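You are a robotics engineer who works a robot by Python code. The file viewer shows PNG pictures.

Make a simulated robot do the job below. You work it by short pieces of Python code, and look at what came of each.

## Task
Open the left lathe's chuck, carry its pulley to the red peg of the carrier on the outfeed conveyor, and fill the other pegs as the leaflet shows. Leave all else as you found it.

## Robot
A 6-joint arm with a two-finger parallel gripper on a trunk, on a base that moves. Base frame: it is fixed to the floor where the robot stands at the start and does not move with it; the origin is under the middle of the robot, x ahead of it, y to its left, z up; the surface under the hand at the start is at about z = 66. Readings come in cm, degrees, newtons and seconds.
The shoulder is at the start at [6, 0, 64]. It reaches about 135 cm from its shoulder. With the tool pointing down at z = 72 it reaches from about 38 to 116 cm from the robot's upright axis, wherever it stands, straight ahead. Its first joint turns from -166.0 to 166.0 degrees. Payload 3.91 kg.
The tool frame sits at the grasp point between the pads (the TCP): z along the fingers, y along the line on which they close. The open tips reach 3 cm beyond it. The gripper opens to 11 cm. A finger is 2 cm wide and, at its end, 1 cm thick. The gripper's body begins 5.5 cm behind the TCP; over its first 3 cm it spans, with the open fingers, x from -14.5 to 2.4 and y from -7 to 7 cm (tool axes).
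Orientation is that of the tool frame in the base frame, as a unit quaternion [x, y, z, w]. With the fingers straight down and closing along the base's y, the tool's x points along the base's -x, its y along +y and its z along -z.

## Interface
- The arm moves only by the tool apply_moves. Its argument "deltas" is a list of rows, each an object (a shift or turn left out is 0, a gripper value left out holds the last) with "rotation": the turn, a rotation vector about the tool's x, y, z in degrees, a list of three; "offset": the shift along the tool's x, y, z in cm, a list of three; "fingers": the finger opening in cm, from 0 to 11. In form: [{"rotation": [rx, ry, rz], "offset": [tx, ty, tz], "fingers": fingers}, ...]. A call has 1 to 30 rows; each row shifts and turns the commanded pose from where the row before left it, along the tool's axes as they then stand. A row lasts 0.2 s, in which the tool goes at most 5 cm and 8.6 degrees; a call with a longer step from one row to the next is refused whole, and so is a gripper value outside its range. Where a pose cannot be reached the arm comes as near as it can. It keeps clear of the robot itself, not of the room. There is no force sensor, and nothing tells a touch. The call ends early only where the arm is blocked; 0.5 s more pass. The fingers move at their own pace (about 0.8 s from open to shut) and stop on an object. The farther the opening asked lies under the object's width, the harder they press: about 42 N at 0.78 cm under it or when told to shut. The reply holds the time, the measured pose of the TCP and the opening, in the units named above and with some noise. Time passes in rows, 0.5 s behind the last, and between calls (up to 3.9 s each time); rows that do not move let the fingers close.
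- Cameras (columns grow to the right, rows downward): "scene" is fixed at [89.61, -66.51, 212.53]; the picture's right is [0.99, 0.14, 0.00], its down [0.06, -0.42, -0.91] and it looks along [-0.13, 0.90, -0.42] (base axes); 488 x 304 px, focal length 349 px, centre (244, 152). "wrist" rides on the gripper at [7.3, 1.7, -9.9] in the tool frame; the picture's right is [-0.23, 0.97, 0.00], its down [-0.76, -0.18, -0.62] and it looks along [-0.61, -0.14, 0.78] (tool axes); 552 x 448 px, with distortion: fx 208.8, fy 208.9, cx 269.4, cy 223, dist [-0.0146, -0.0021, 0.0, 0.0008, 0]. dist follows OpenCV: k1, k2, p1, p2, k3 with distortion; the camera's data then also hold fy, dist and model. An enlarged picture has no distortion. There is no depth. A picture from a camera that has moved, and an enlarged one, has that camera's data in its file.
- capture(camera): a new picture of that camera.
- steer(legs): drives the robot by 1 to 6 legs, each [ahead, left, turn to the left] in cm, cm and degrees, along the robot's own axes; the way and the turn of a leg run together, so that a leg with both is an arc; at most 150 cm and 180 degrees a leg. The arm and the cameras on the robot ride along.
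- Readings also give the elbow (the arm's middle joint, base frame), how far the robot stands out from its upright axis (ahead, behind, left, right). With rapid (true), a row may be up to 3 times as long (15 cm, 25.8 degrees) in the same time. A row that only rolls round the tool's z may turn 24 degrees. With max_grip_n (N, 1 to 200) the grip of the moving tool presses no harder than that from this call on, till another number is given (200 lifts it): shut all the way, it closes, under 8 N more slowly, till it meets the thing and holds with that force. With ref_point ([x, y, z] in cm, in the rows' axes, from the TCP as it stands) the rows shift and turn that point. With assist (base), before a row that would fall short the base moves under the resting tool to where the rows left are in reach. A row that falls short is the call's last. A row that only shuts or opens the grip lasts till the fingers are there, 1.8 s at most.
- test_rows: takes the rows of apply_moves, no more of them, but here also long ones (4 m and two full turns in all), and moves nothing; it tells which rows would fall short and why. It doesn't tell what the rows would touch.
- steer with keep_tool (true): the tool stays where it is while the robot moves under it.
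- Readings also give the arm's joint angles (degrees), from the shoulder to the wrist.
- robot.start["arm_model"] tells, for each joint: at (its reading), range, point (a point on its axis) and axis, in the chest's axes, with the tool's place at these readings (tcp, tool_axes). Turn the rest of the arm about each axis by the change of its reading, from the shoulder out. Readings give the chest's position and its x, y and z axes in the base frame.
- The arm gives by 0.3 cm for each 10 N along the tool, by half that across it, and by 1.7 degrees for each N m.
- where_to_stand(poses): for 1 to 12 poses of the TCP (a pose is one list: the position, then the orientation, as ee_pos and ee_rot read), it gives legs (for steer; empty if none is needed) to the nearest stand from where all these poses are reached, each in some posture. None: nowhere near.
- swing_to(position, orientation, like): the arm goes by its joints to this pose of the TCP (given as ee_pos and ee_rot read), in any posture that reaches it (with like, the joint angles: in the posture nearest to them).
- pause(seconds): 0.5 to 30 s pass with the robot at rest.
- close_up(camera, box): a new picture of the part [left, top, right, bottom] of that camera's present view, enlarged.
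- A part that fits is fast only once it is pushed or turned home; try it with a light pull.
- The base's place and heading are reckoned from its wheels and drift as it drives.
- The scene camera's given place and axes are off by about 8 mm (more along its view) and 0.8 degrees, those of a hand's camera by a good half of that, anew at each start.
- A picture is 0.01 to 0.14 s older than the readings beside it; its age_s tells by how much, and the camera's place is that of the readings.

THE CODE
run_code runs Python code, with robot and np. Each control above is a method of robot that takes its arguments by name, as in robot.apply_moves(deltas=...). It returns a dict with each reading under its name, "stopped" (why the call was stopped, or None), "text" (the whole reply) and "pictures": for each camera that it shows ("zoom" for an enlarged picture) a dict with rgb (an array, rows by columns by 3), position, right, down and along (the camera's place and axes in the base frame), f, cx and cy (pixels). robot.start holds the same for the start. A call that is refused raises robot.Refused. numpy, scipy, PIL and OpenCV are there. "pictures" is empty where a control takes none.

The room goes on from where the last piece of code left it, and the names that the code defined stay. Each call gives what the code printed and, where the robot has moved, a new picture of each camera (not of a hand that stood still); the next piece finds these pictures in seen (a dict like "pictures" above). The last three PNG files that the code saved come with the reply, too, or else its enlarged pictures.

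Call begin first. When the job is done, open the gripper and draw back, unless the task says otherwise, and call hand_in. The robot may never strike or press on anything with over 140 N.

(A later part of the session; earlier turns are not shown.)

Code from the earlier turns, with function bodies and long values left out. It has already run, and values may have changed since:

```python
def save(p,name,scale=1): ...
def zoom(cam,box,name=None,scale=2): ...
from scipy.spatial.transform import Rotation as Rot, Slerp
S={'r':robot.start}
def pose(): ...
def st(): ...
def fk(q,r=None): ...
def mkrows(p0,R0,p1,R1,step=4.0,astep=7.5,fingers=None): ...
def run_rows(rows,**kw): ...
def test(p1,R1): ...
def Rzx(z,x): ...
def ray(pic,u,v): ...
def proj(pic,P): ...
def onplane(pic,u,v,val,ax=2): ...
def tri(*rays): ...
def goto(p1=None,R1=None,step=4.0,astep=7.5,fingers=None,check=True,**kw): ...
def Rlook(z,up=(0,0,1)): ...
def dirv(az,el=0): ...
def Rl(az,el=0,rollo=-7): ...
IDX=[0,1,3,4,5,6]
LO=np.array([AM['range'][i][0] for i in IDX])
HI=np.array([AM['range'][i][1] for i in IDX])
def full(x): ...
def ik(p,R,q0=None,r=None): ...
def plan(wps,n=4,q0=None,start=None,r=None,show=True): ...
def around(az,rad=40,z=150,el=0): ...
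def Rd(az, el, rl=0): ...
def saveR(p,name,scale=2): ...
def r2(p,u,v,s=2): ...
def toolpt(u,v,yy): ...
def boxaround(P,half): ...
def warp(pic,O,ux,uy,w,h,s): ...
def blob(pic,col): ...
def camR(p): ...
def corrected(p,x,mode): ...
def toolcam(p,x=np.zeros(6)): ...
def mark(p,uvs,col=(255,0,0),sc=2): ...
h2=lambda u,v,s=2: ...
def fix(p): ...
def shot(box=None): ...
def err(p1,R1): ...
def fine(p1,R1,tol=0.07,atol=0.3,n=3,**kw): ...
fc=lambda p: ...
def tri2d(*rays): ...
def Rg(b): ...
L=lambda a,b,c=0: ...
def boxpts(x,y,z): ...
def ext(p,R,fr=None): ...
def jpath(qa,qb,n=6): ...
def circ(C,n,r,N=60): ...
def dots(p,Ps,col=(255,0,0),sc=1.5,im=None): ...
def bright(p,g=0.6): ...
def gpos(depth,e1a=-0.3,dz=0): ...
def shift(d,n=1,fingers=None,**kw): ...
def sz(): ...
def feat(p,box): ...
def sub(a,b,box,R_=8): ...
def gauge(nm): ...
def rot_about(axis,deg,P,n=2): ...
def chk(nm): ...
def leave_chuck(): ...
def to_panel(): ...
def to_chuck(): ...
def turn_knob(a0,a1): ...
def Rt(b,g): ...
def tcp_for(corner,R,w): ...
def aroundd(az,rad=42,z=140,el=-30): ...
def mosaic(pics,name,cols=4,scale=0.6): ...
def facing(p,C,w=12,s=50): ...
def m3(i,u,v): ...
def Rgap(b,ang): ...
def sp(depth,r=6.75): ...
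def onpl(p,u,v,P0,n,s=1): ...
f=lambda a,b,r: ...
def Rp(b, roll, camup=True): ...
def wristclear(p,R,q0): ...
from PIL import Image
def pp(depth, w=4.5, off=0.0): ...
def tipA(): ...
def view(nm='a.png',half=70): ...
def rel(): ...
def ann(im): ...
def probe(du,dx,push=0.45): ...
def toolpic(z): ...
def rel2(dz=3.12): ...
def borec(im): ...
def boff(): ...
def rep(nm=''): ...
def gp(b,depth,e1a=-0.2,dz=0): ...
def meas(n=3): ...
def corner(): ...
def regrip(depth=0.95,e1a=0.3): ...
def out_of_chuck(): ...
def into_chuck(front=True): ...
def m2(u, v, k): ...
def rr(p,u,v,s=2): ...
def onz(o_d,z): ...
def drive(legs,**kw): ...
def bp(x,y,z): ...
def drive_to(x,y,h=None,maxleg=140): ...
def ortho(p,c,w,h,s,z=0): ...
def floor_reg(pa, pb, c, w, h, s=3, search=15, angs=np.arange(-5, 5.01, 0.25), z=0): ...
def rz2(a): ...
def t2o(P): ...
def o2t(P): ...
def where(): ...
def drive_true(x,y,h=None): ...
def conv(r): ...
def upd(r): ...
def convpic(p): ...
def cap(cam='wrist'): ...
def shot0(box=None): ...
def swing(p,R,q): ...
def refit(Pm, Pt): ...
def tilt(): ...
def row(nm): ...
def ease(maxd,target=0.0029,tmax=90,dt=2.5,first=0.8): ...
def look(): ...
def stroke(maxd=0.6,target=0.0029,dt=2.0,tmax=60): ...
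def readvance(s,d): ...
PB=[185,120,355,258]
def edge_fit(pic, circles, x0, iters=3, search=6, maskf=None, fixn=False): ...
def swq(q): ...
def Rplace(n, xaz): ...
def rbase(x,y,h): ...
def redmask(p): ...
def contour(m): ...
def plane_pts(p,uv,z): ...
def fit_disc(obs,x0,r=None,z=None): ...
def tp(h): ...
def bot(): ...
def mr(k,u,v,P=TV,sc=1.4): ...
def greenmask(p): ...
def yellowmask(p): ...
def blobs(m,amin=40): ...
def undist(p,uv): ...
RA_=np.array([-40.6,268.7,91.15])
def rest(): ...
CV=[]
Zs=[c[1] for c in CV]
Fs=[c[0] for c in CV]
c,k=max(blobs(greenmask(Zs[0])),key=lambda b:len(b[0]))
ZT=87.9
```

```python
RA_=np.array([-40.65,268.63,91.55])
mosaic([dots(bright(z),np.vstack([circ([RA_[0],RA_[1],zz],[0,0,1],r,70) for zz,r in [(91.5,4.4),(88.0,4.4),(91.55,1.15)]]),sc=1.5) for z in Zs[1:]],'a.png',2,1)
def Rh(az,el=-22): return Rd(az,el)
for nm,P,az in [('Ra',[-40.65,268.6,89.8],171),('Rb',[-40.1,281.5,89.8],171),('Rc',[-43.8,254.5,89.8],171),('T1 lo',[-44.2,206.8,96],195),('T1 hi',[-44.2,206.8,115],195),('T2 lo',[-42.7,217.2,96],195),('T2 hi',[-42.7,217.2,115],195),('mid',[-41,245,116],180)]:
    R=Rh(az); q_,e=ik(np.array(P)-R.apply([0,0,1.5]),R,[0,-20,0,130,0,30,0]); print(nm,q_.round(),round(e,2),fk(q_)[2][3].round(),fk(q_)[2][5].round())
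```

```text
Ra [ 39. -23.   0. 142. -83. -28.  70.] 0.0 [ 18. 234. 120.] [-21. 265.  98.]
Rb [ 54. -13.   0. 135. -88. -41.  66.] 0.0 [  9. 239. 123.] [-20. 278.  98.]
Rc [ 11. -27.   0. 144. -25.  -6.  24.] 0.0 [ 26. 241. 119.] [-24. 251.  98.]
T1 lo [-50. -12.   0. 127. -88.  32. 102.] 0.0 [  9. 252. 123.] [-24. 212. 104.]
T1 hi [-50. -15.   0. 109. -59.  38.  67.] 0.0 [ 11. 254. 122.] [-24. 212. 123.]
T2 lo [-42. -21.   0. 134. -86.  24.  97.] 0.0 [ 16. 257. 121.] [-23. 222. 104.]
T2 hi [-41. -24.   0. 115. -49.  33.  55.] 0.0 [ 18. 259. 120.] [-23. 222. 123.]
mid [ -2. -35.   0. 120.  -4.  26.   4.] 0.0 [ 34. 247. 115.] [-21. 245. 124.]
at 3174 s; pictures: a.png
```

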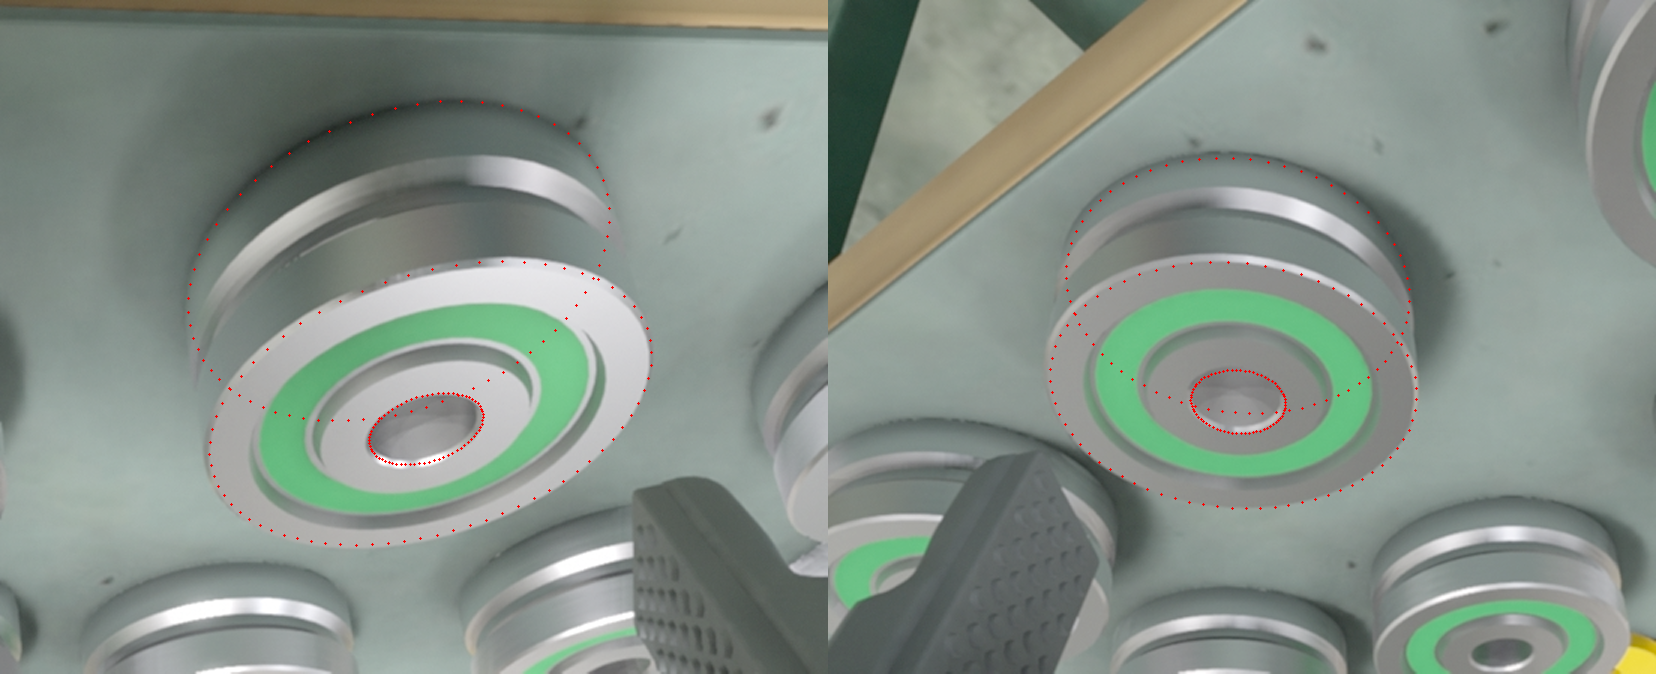

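```python
ZT=87.9; HR=3.62; ZPL=91.25; ZTIP=111.85
PEG={1:np.array([-44.2,206.68]),2:np.array([-42.66,217.23])}
def jcheck(wps,n=3,show=False):
    p0,R0=pose(); q=np.array(S['r']['joint angles'],float); worst=0; out=[]
    for p1,R1 in wps:
        p1=np.array(p1,float); rv=(R0.inv()*R1).as_rotvec(); m=max(n,int(np.linalg.norm(p1-p0)/3),int(np.degrees(np.linalg.norm(rv))/6))
        for i in range(1,m+1):
            q2,e=ik(p0+(p1-p0)*i/m,R0*Rot.from_rotvec(rv*i/m),q); worst=max(worst,np.abs(q2-q).max()); q=q2
            if e>0.3: print('  ik err',round(e,1),q.round())
        out.append(q.round()[IDX].tolist()); p0,R0=p1,R1
    print('joints',out,'max step',round(worst))
GT=np.array([0,0,1.8])
def level_pose(xy,zG,az,el=-20): R=Rd(az,el); return np.array([xy[0],xy[1],zG])-R.apply(GT),R
def locate_roller(xy,az=172):
    R=Rd(az,-90); goto(np.array([xy[0],xy[1],101.5])-R.apply([4.5,0,0]),R); rest()
    z=shot(boxaround(np.array([xy[0],xy[1],91.2]),70)); c0=proj(z,[xy[0],xy[1],91.2])[0]
    c,k=min([b for b in blobs(greenmask(z),2000)],key=lambda b:np.linalg.norm(b[0].mean(0)-c0))
    x,res=fit_disc([(z,c)],[xy[0],xy[1],91.2,3.3],z=91.2); x2,_=fit_disc([(z,k)],[xy[0],xy[1],91.2,2.4],z=91.2)
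    print('roller',x.round(2),x2.round(2),round(res,3)); S['z']=z; return (x[:2]+x2[:2])/2
xy=locate_roller([-40.65,268.63])
p,R=level_pose(xy,ZT+2.15,175)
wps=[(p+[0,0,16],Rd(175,-50)),(p+[0,0,9],R),(p+[0,0,3.5],R)]
jcheck(wps+[(p,R)])
for w in wps: goto(*w,step=3,astep=5,fingers=10.4)
st(); a=shot(); saveR(bright(a,0.8),'a.png',1.6); save(zoom('scene',[125,85,205,135]),'b.png',2)
```

```text
roller [-40.57 268.6   91.2    3.31] [-40.55 268.6   91.2    2.41] 0.005
joints [[36.0, -23.0, 116.0, 24.0, 54.0, -40.0], [42.0, -26.0, 134.0, 81.0, 35.0, -93.0], [42.0, -24.0, 139.0, 91.0, 34.0, -105.0], [42.0, -23.0, 142.0, 97.0, 35.0, -113.0]] max step 15
t 3182.4 pos [-38.808, 268.431, 93.98] rot [0.8192, -0.0336, -0.5719, -0.0252] w 10.39 
 q [42.1, -24.5, 0.0, 139.3, 90.2, 34.9, -105.1] base [np.float64(9.42), np.float64(245.57), np.float64(179.76)] elbow [18.497, 231.808, 120.02] out [52.1, 30.5, 30.5, 30.5] stopped None
at 3182 s; pictures: scene, wrist, a.png, b.png
```

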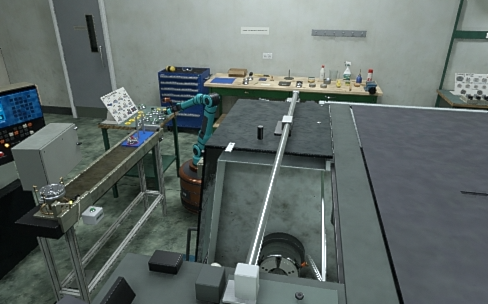

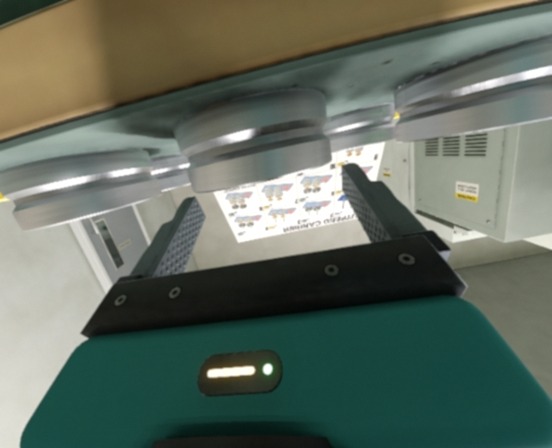

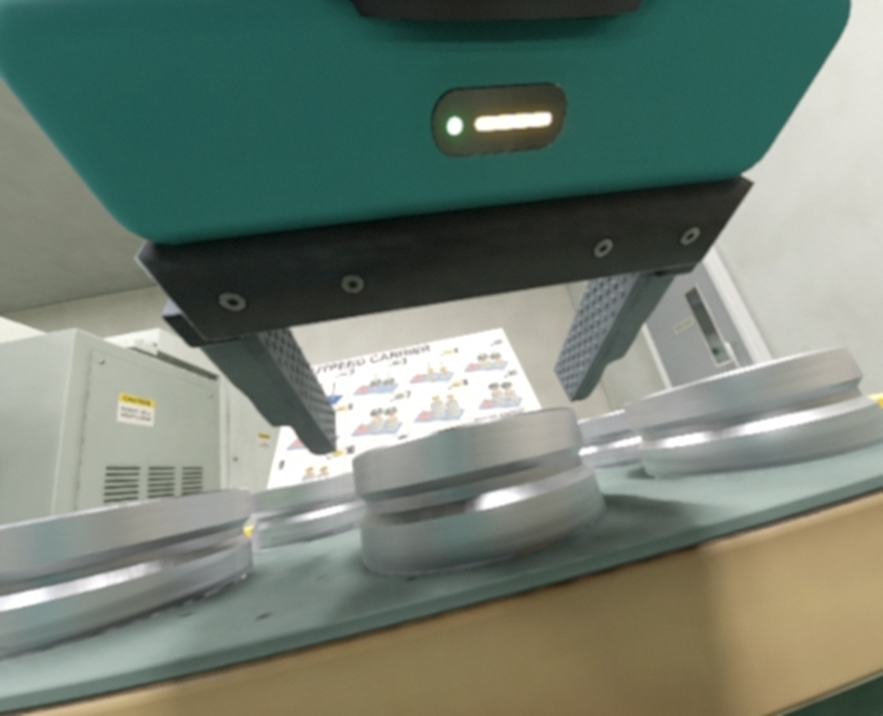

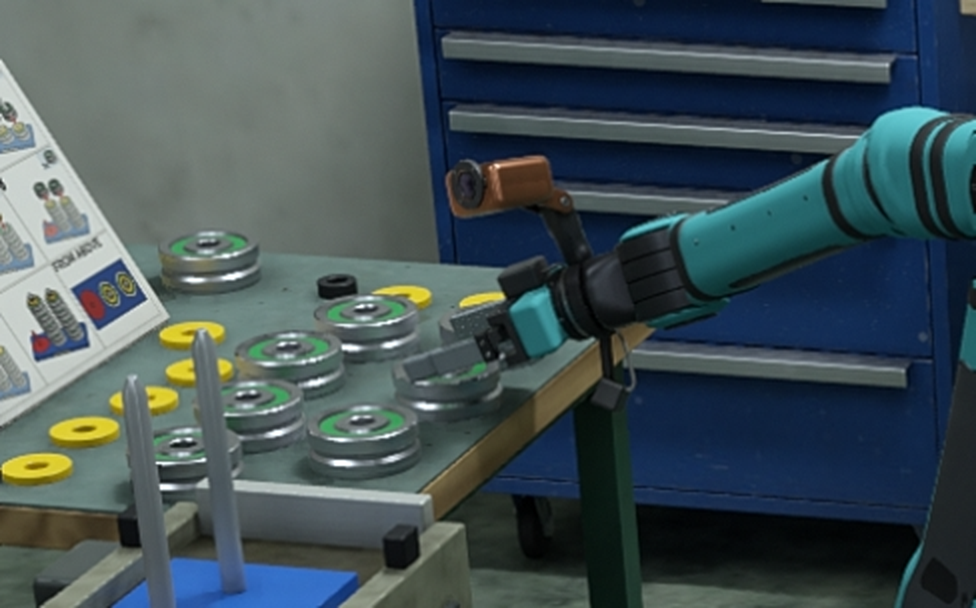

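```python
def grip(n=200):
    upd(robot.apply_moves(deltas=[{'fingers':0}],max_grip_n=n)); return S['r']['width']
def ungrip(w): upd(robot.apply_moves(deltas=[{'fingers':float(w)}],max_grip_n=200))
def tl(): return np.round(np.array(S['r']['chest axes'][2][:2])*1e4,1)
def note_part(xy,zb):
    p,R=pose(); b=R.inv().apply(np.array([xy[0],xy[1],zb])-p); n=R.inv().apply([0,0,-1.]); print('in hand',b.round(2),n.round(3))
    b[1]=0; n[1]=0; n/=np.linalg.norm(n); S['B']=b; S['n']=n
fine(p,R,step=1,n=1); t0_=tl()
print('w',grip()); note_part(xy,ZT)
G0=toolpic(shot())
shift([0,0,3],3); rest(); print(t0_,tl(),err(p+[0,0,3],R))
G1=toolpic(shot()); mosaic([bright(G0),bright(G1)],'a.png',2,1.4)
```

```text
err [-0.02  0.04 -0.1 ] [-0.09 -0.41 -0.09] w 10.39
w 8.97
in hand [ 2.13 -0.02  2.58] [0.94 0.   0.34]
[-10.    0.4] [-12.1   1.3] (array([-0.05,  0.05, -0.09]), array([-0.06, -0.16,  0.16]))
at 3187 s; pictures: scene, wrist, a.png
```

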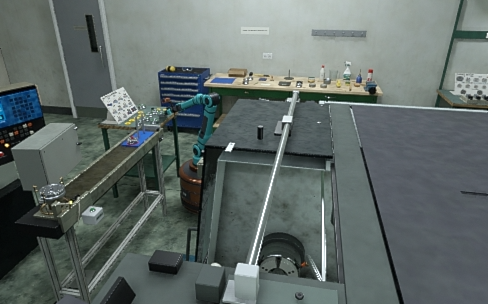

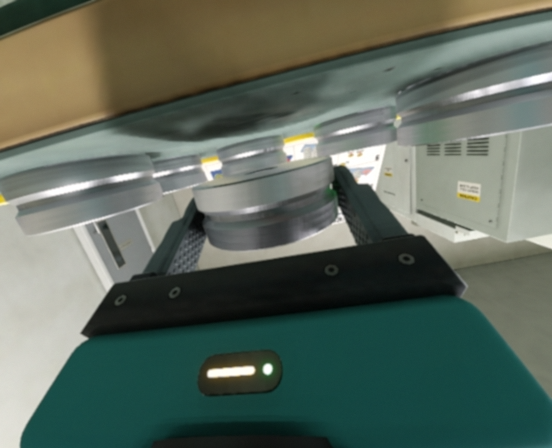

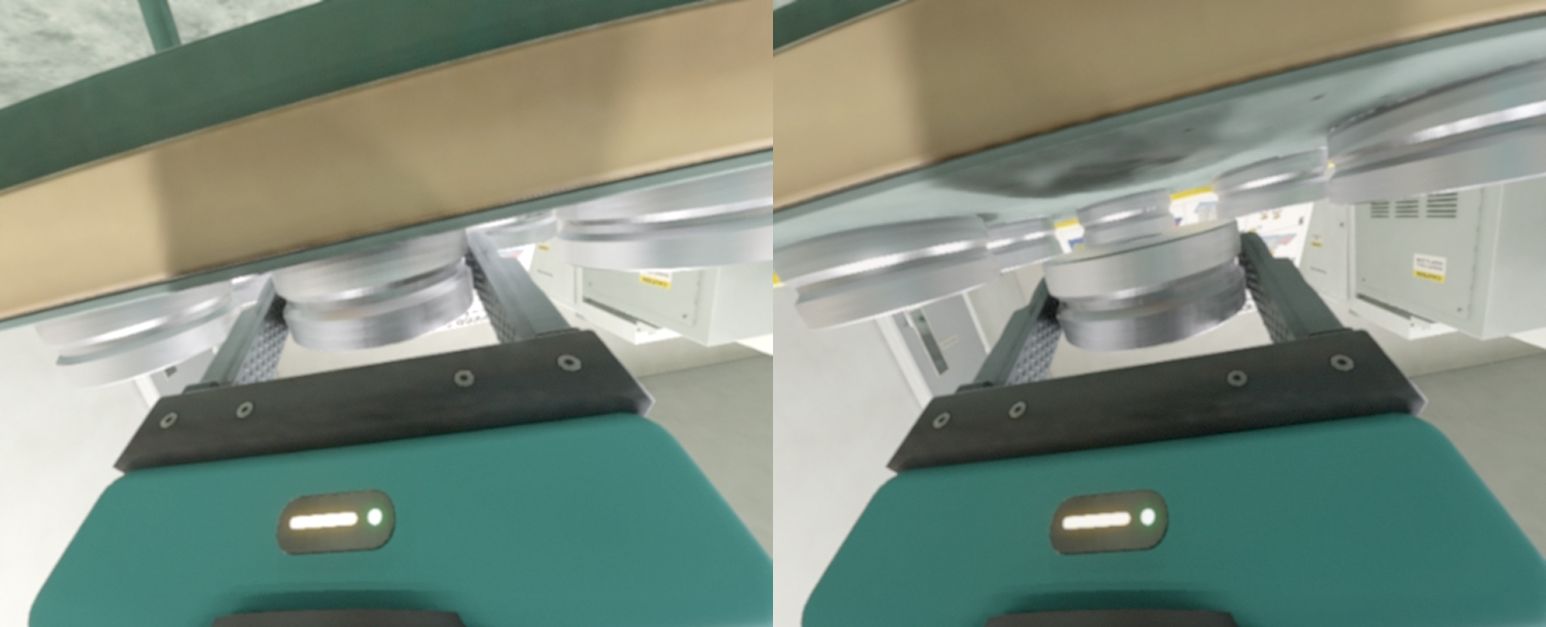

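```python
def Rpart(az):
    # tool orientation with the held part's axis vertical; hand points to azimuth az (tool x down/back)
    n=S['n']; th=np.degrees(np.arctan2(n[0],n[2])); return Rd(az,-90+th)
def part_pose(xy,zb,R): return np.array([xy[0],xy[1],zb])-R.apply(S['B'])
def part_at(xy=(0,0)): p,R=pose(); return (p+R.apply(S['B'])-[xy[0],xy[1],0]).round(2)
def carry(k,az,zc=116.5):
    R=Rpart(az); cur=part_at(); R0=pose()[1]
    wps=[(part_pose(cur,zc-6,R0),R0),(part_pose((-41,245),zc,Rpart((az+180)/2)),Rpart((az+180)/2)),(part_pose(PEG[k],zc,R),R)]
    jcheck(wps+[(part_pose(PEG[k],95,R),R)])
    for w in wps: goto(*w,step=3.5,astep=5)
    fine(part_pose(PEG[k],ZTIP+0.6,R),R,step=1.5,n=2); print('part',part_at(PEG[k]),tl())
carry(1,185)
z=shot([190,90,360,228]); im=dots(bright(z),np.vstack([circ([*PEG[1],ZTIP],[0,0,1],0.3,12),circ([*PEG[1],ZTIP-3],[0,0,1],0.85,24)]),sc=2)
p,R=pose(); im=dots(z,np.vstack([circ(p+R.apply(S['B']+S['n']*dz),R.apply(S['n']),r,60) for dz,r in [(0,4.45),(0,1.1),(-3.6,4.45)]]),col=(0,0,255),sc=2,im=im)
Image.fromarray(im[::-1,::-1]).save('a.png')
```

```text
joints [[42.0, -28.0, 121.0, 62.0, 40.0, -70.0], [0.0, -35.0, 118.0, 6.0, 26.0, -7.0], [-55.0, -13.0, 104.0, -66.0, 51.0, 75.0], [-55.0, -10.0, 125.0, -86.0, 46.0, 105.0]] max step 16
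err [0.02 0.01 0.15] [-0.04 -0.06 -0.21] w 8.97
part [ -0.03  -0.01 112.3 ] [-18.4 -10.2]
at 3197 s; pictures: scene, wrist, a.png
```

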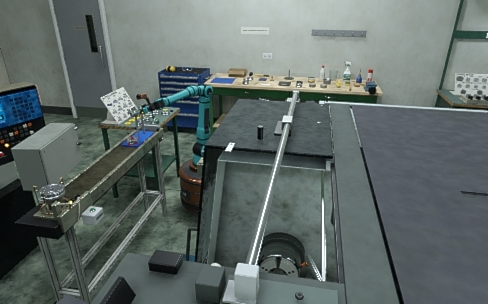

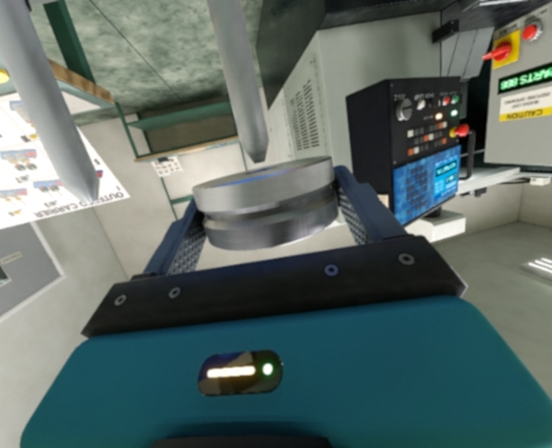

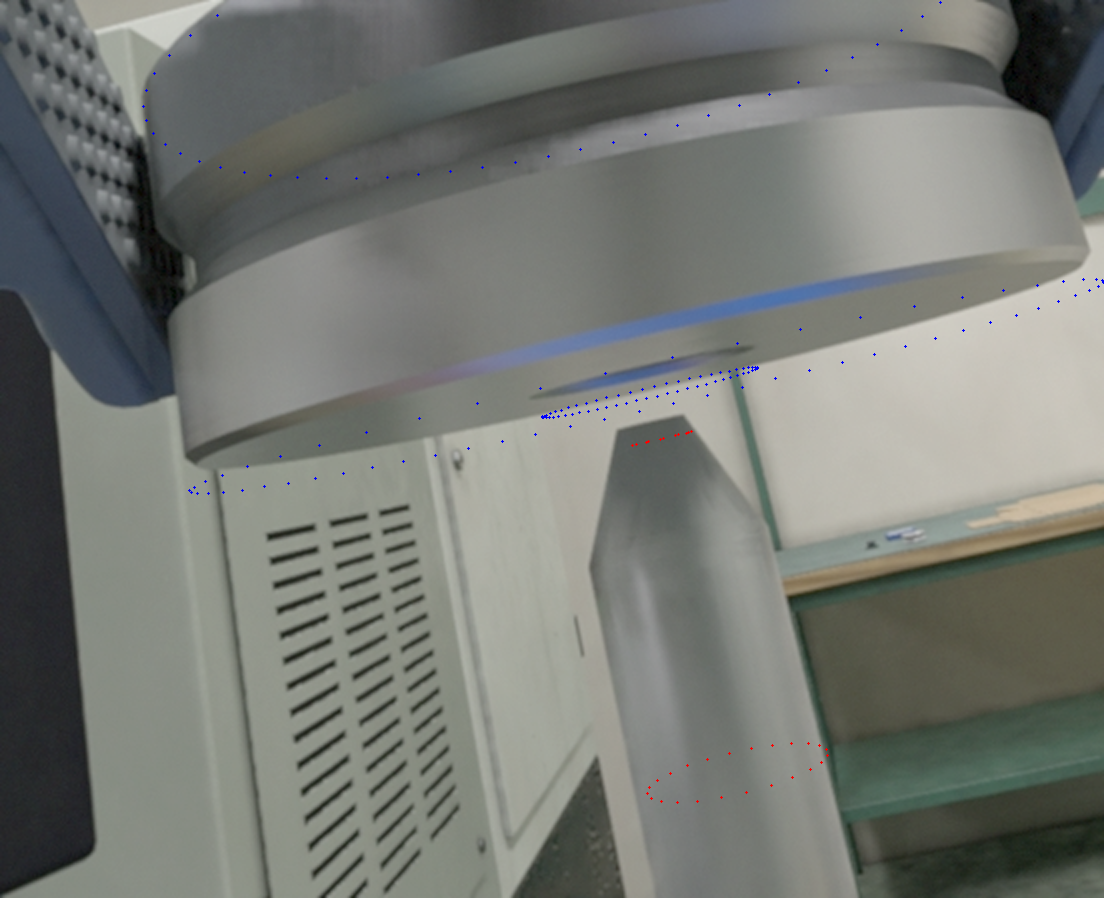

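```python
def thread(k,zend,fast=2.0,verbose=True):
    base=tl(); z=part_at()[2]; zc=z; corr=np.zeros(2)
    while zc>zend+0.02:
        dz=min(0.7 if zc>ZTIP-3.8 else fast,zc-zend)
        shift([0,0,-dz],2 if dz>1 else 1); zc-=dz
        d=tl()-base; pa=part_at(PEG[k])
        if verbose: print('  z %.1f'%zc,pa,d.round(0),S['r']['width'])
        if S['r']['stopped'] or pa[2]-zc>0.7 or np.abs(d).max()>22: print('HELD UP',pa,zc,d); return False
        if np.linalg.norm(d)>3 and np.linalg.norm(corr)<0.7:
            c=np.clip(d*0.025,-0.25,0.25); shift([c[0],c[1],0],1); corr+=c
            if verbose: print('    give',c.round(2),(tl()-base).round(0))
    print('threaded',part_at(PEG[k]),'corr',corr.round(2)); return True
ok=thread(1,ZPL+6)
mosaic([bright(shot())['rgb'][::-1,::-1],zoom('scene',[115,115,165,150])],'a.png',2,1.5)
```

```text
z 111.6 [ -0.03  -0.1  111.66] [0. 0.] 8.97
  z 110.9 [  0.01   0.01 111.08] [-0.  1.] 8.97
  z 110.2 [ -0.08  -0.12 110.39] [0. 0.] 8.97
  z 109.5 [ -0.07  -0.11 109.55] [-0.  1.] 8.97
  z 108.8 [ -0.1   -0.02 108.86] [0. 0.] 8.97
  z 108.1 [ -0.03  -0.01 108.11] [-1.  0.] 8.97
  z 107.4 [ -0.05  -0.04 107.6 ] [0. 0.] 8.97
  z 105.4 [ -0.02  -0.04 105.58] [0. 0.] 8.97
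  z 103.4 [ -0.1    0.01 103.57] [ 1. -1.] 8.97
  z 101.4 [ -0.18   0.01 101.72] [1. 0.] 8.97
  z 99.4 [-0.15 -0.18 99.69] [0. 0.] 8.97
  z 97.4 [-0.17 -0.08 97.47] [-1. -1.] 8.97
  z 97.2 [-0.   -0.05 97.37] [-1. -1.] 8.97
threaded [-0.   -0.05 97.37] corr [0. 0.]
at 3207 s; pictures: scene, wrist, a.png
```

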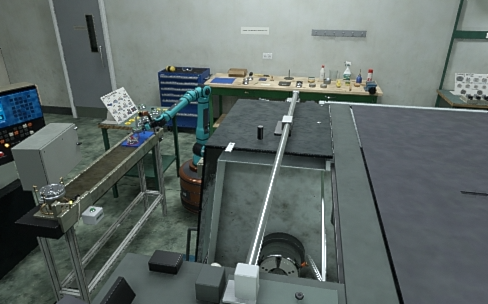

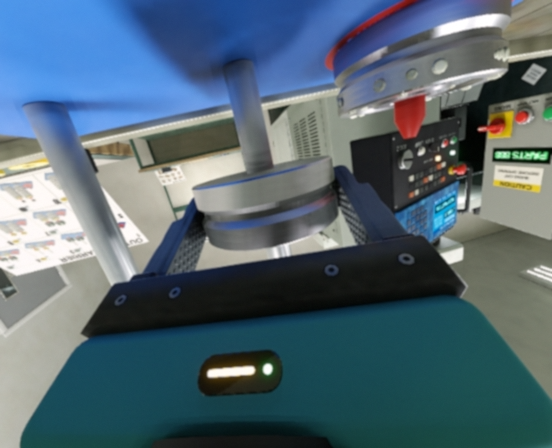

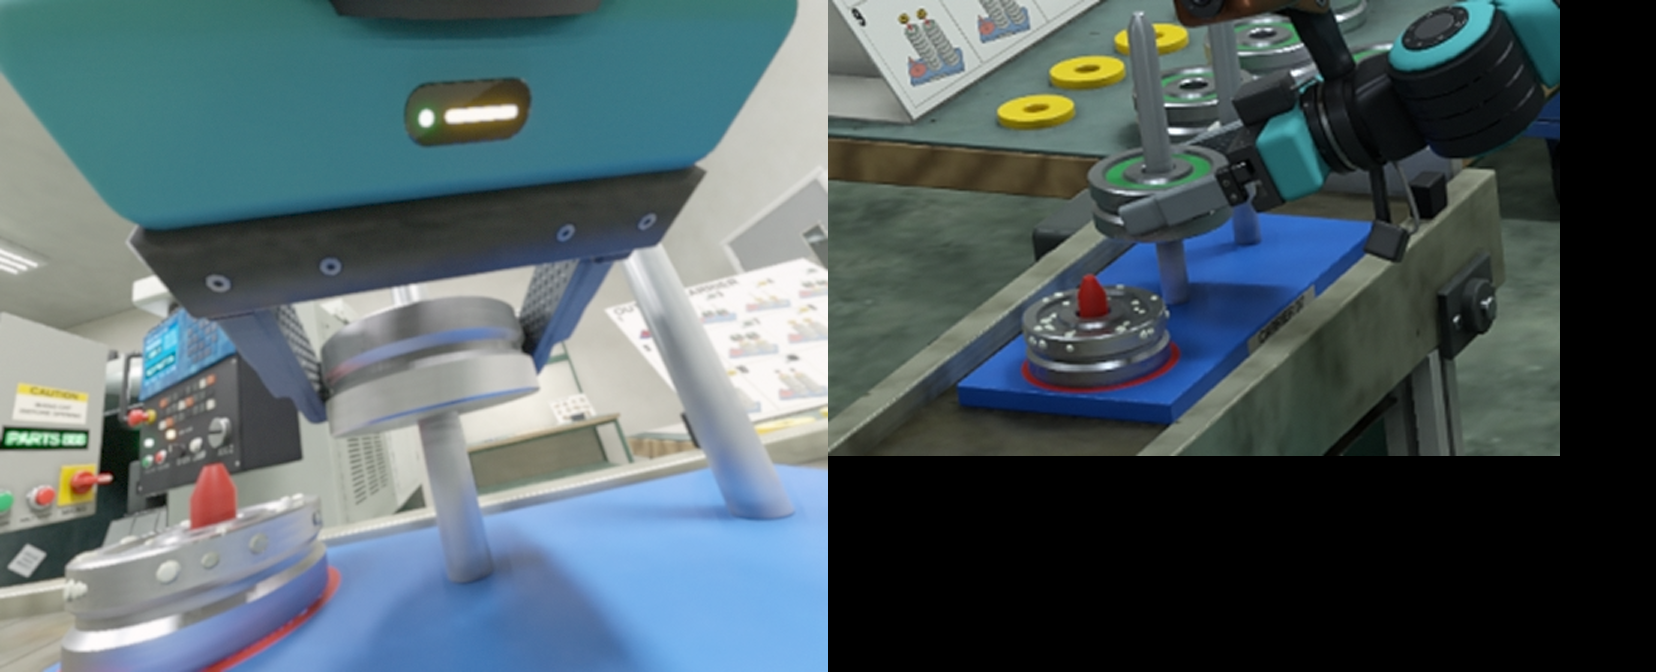

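```python
ok=thread(1,ZPL+2.8,fast=1.1)
def release_level(w=10.2):
    ungrip(w); rest(); R=pose()[1]; f=R.apply([0,0,1]); f[2]=0; f/=np.linalg.norm(f)
    shift(-f*4+[0,0,1.5],2); shift(-f*5+[0,0,5],3)
if ok:
    release_level(); 
    mosaic([bright(shot())['rgb'][::-1,::-1],zoom('scene',[115,115,165,150])],'a.png',2,1.5)
```

```text
z 96.3 [-0.13 -0.05 96.26] [-1. -0.] 8.97
  z 95.2 [-0.17  0.   95.17] [-1. -0.] 8.97
  z 94.1 [ 0.05 -0.02 94.22] [0. 0.] 8.97
  z 94.0 [ 0.    0.   94.18] [0. 0.] 8.97
threaded [ 0.    0.   94.18] corr [0. 0.]
at 3213 s; pictures: scene, wrist, a.png
```

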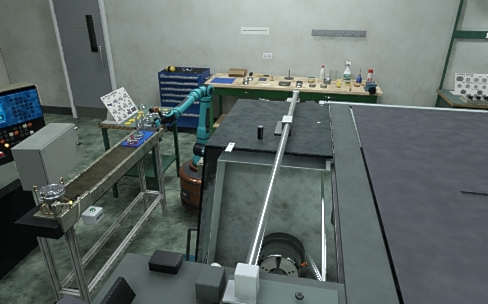

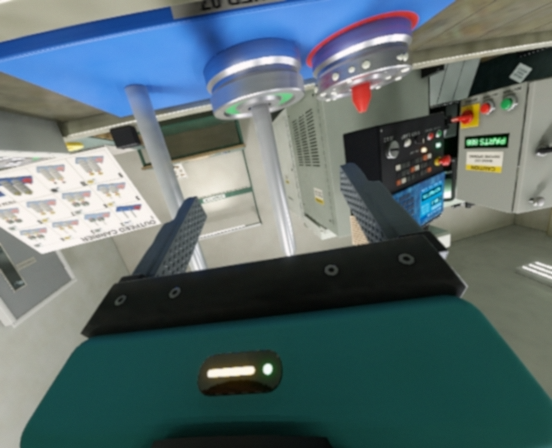

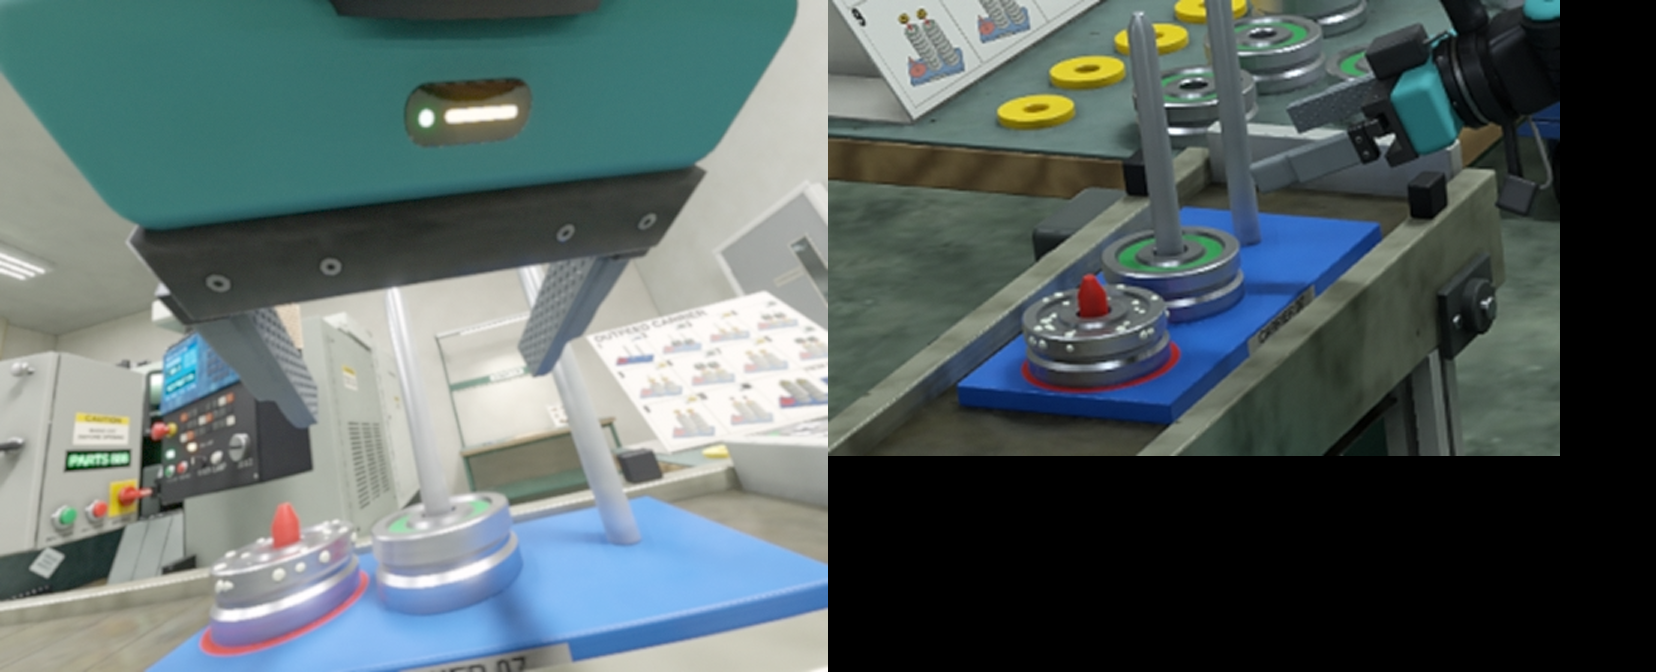

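```python
def rise(z=117):
    p,R=pose()
    if p[2]<z: goto([p[0],p[1],z],R)
def pick_level(xy0,az=175):
    xy=locate_roller(xy0)
    p,R=level_pose(xy,ZT+2.2,az)
    wps=[(p+[0,0,14],Rd(az,-50)),(p+[0,0,8],R),(p+[0,0,3.5],R)]
    jcheck(wps+[(p,R)])
    for w in wps: goto(*w,step=3.5,astep=6,fingers=10.4)
    fine(p,R,step=1,n=1); w=grip(); print('w',w); assert 8.8<w<9.15
    note_part(xy,ZT+0.1); shift([0,0,4],3)
rise(116); goto([-38,245,116],Rd(178,-55))
pick_level([-40.1,281.5])
carry(2,182)
ok=thread(2,ZPL+3.2,verbose=False)
if ok: release_level()
mosaic([bright(shot())['rgb'][::-1,::-1],zoom('scene',[115,115,165,150])],'a.png',2,1.5)
```

```text
roller [-40.16 281.51  91.2    3.29] [-40.15 281.51  91.2    2.39] 0.005
joints [[50.0, -14.0, 111.0, 33.0, 57.0, -57.0], [56.0, -16.0, 128.0, 83.0, 47.0, -103.0], [56.0, -14.0, 132.0, 88.0, 47.0, -110.0], [56.0, -12.0, 134.0, 92.0, 47.0, -116.0]] max step 11
err [-0.05  0.01 -0.02] [ 0.06 -0.32 -0.06] w 10.39
w 8.96
in hand [ 1.86 -0.01  2.5 ] [ 0.94 -0.    0.34]
joints [[56.0, -18.0, 115.0, 69.0, 51.0, -82.0], [-1.0, -35.0, 119.0, 1.0, 26.0, -1.0], [-48.0, -21.0, 111.0, -63.0, 49.0, 71.0], [-48.0, -19.0, 132.0, -85.0, 43.0, 103.0]] max step 16
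err [-0.14  0.11 -0.  ] [-0.09 -0.06 -0.1 ] w 8.96
part [  0.14  -0.11 112.45] [-14.8  -2.9]
threaded [-0.01  0.04 94.43] corr [-0.02 -0.08]
at 3254 s; pictures: scene, wrist, a.png
```

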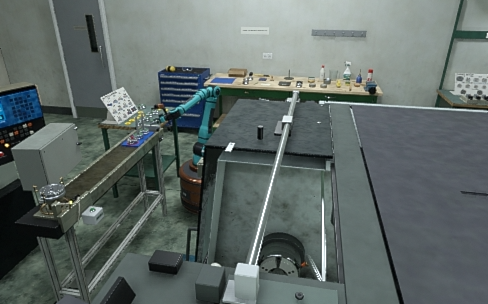

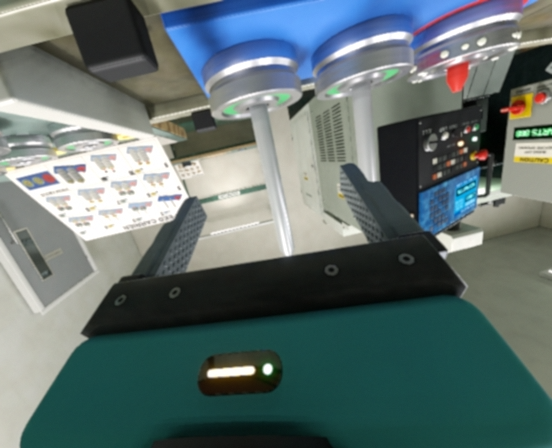

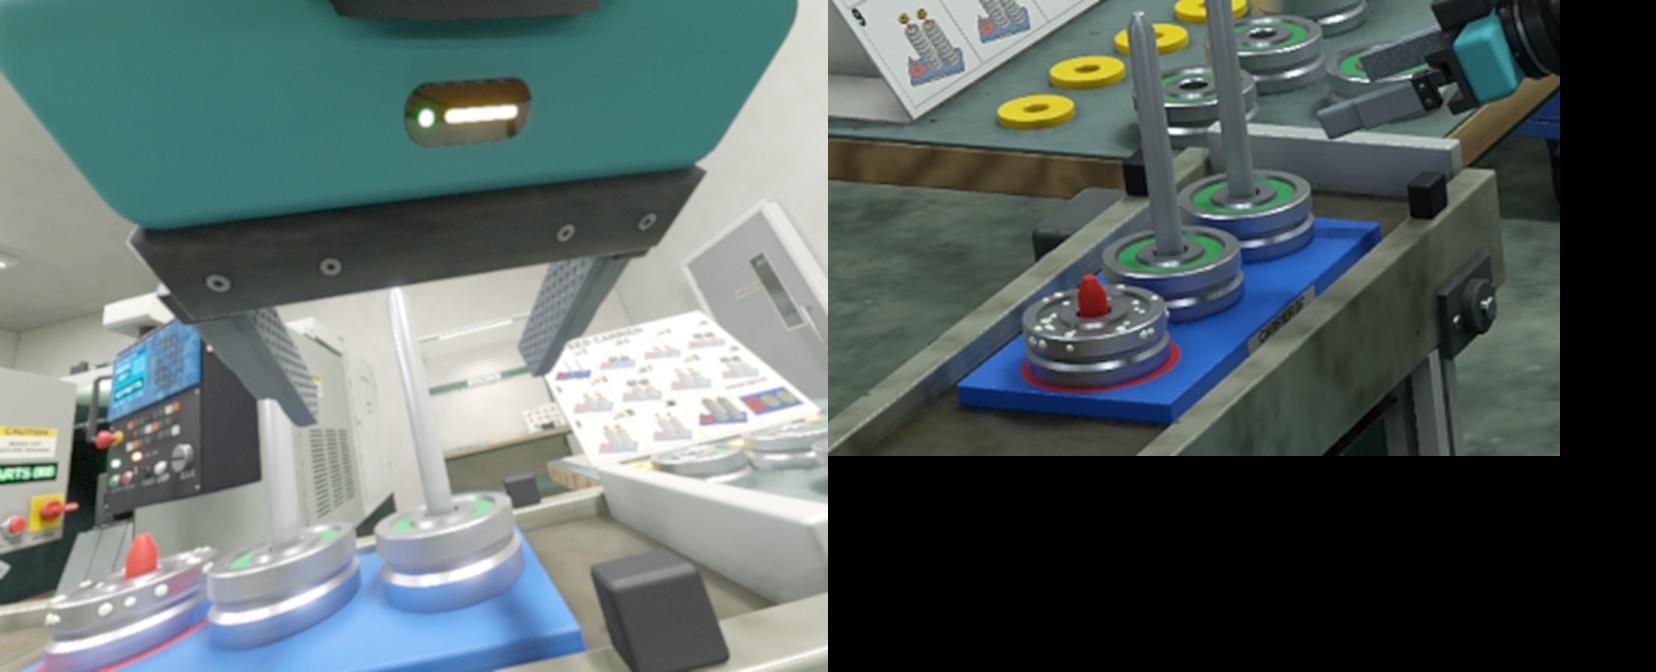

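```python
rise(116); goto([-40,250,116],Rd(178,-70))
W7=np.array([-43.7,294.3,88.3]); WZ=[]
for P,R in [([-48,294,98],Rd(172,-90)),([-38,292,96],Rd(165,-52))]:
    goto(P,R); rest(); WZ.append(shot(boxaround(W7,55)))
mosaic(WZ,'a.png',2,1.5); st()
```

```text
t 3265.5 pos [-38.155, 292.077, 96.2] rot [0.9372, -0.1229, -0.3235, -0.044] w 10.19 
 q [55.4, -6.3, 0.0, 112.7, 32.9, 47.7, -57.7] base [np.float64(9.43), np.float64(245.57), np.float64(179.76)] elbow [4.551, 244.196, 123.19] out [56.4, 30.5, 30.5, 52.7] stopped None
at 3266 s; pictures: scene, wrist, a.png
```

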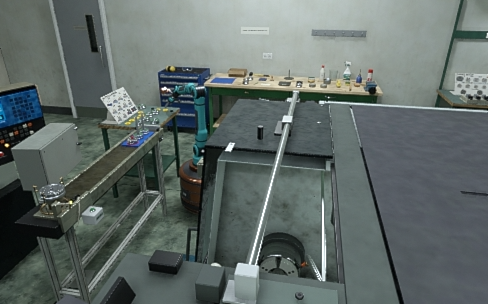

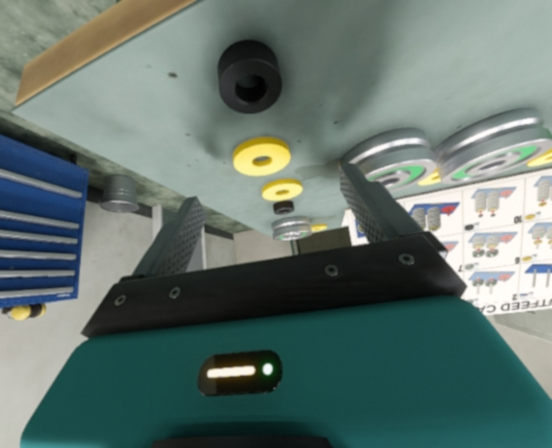

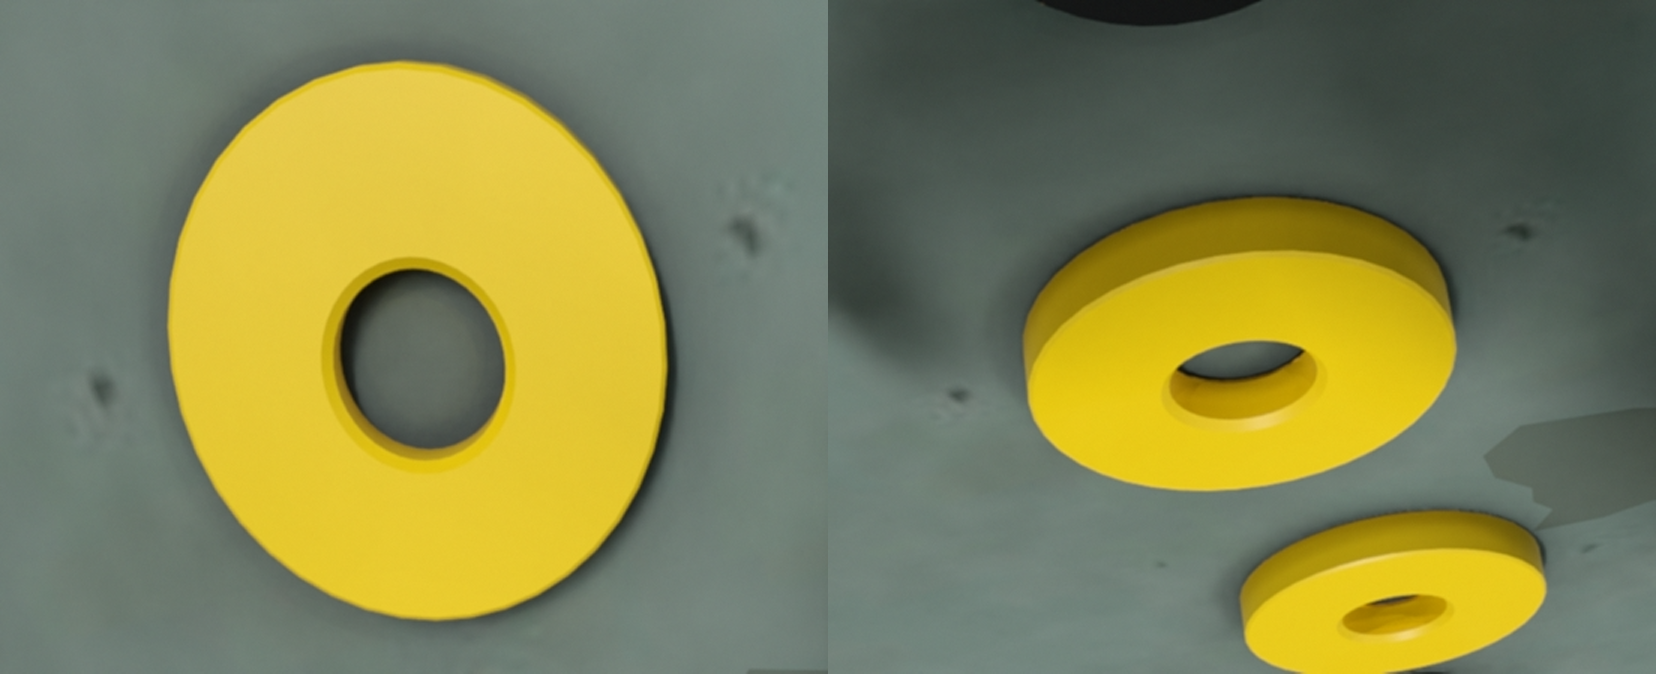

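```python
f=lambda k,u,v: ray(WZ[k],(u-828*k+.5)/1.5-.5,(v+.5)/1.5-.5)
print('table',tri(f(0,102,386),f(1,959,396)),tri(f(0,745,235),f(1,1521,231)))
Pw,_=tri(f(0,418,365),f(1,1244,386)); print('top',Pw)
c,k=max(blobs(yellowmask(WZ[0]),2000),key=lambda b:len(b[0]))
print(fit_disc([(WZ[0],c)],[*Pw,2.8],z=Pw[2]-0.05),fit_disc([(WZ[0],k)],[*Pw,1],z=Pw[2]-0.35))
Image.fromarray(dots(WZ[1],np.vstack([circ([Pw[0],Pw[1],Pw[2]-dz],[0,0,1],2.8,70) for dz in (0,0.8)]),sc=2)).save('a.png')
```

```text
table (array([-42.56, 297.84,  88.13]), [0.04, 0.04]) (array([-43.84, 290.38,  88.09]), [0.0, 0.0])
top [-43.6  294.19  88.88]
(array([-43.65, 294.17,  88.83,   2.77]), np.float64(0.004766544211807)) (array([-43.65, 294.16,  88.53,   0.9 ]), np.float64(0.010102686171064579))
at 3266 s; pictures: a.png
```

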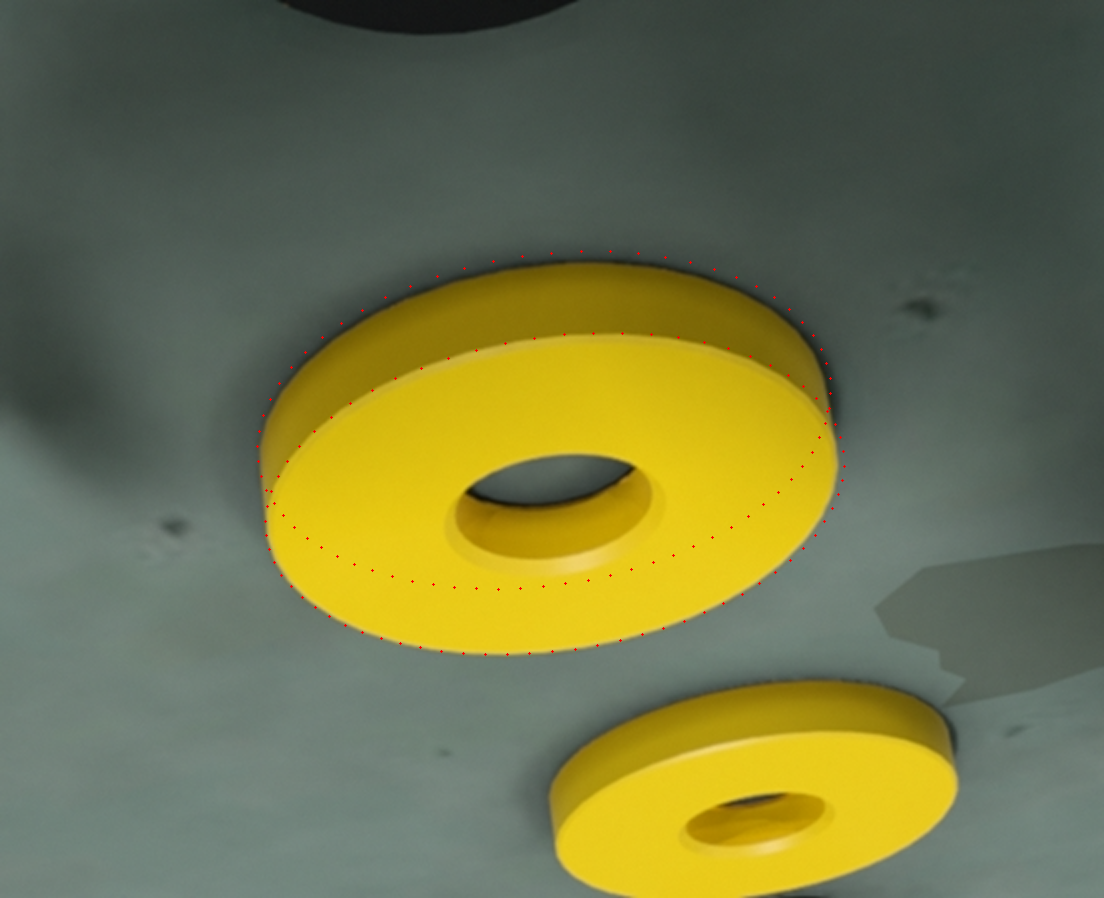

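```python
ZT=88.05
def locate_washer(xy,az=172):
    R=Rd(az,-90); goto(np.array([xy[0],xy[1],97.5])-R.apply([3.5,0,0]),R); rest()
    P=np.array([xy[0],xy[1],88.8]); z=shot(boxaround(P,55)); c0=proj(z,P)[0]
    c,k=min([b for b in blobs(yellowmask(z),2000)],key=lambda b:np.linalg.norm(b[0].mean(0)-c0))
    x,res=fit_disc([(z,c)],[*P,2.8],z=ZT+0.68); x2,_=fit_disc([(z,k)],[*P,0.9],z=ZT+0.4)
    print('washer',x.round(2),x2.round(2),round(res,3)); S['z']=z; return (x[:2]+x2[:2])/2
def pick_top(xy,az,ztip,wopen,wexp,force=20):
    R=Rd(az,-90); p=np.array([xy[0],xy[1],ztip+3.12])
    goto(p+[0,0,4.5],R,fingers=wopen); fine(p+[0,0,1.2],R,step=1.5,n=1); b=tl()
    shift([0,0,-(pose()[0][2]-p[2])],2); d=tl()-b
    if np.linalg.norm(d)>2.5: print('touch?',d); shift([0,0,0.15],1); print(tl()-b)
    w=grip(force); print('w',w,'z',pose()[0][2]); assert abs(w-wexp)<0.35,w
    note_part(xy,ZT); shift([0,0,3],3)
xy=locate_washer([-43.65,294.17])
pick_top(xy,172,ZT+0.15,7.2,5.6)
G1=toolpic(shot(PB)); im=dots(bright(G1),np.vstack([circ(S['B']-S['n']*0.8,S['n'],r,60) for r in (2.8,1.1)]),sc=2); Image.fromarray(im).save('a.png')
```

```text
washer [-43.5  294.17  88.73   2.78] [-43.49 294.16  88.45   0.9 ] 0.006
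err [0.05 0.03 0.09] [0.   0.   0.03] w 7.2
w 5.46 z 91.36
in hand [-0.17 -0.04  3.31] [-0.   -0.01  1.  ]
at 3274 s; pictures: scene, wrist, a.png
```

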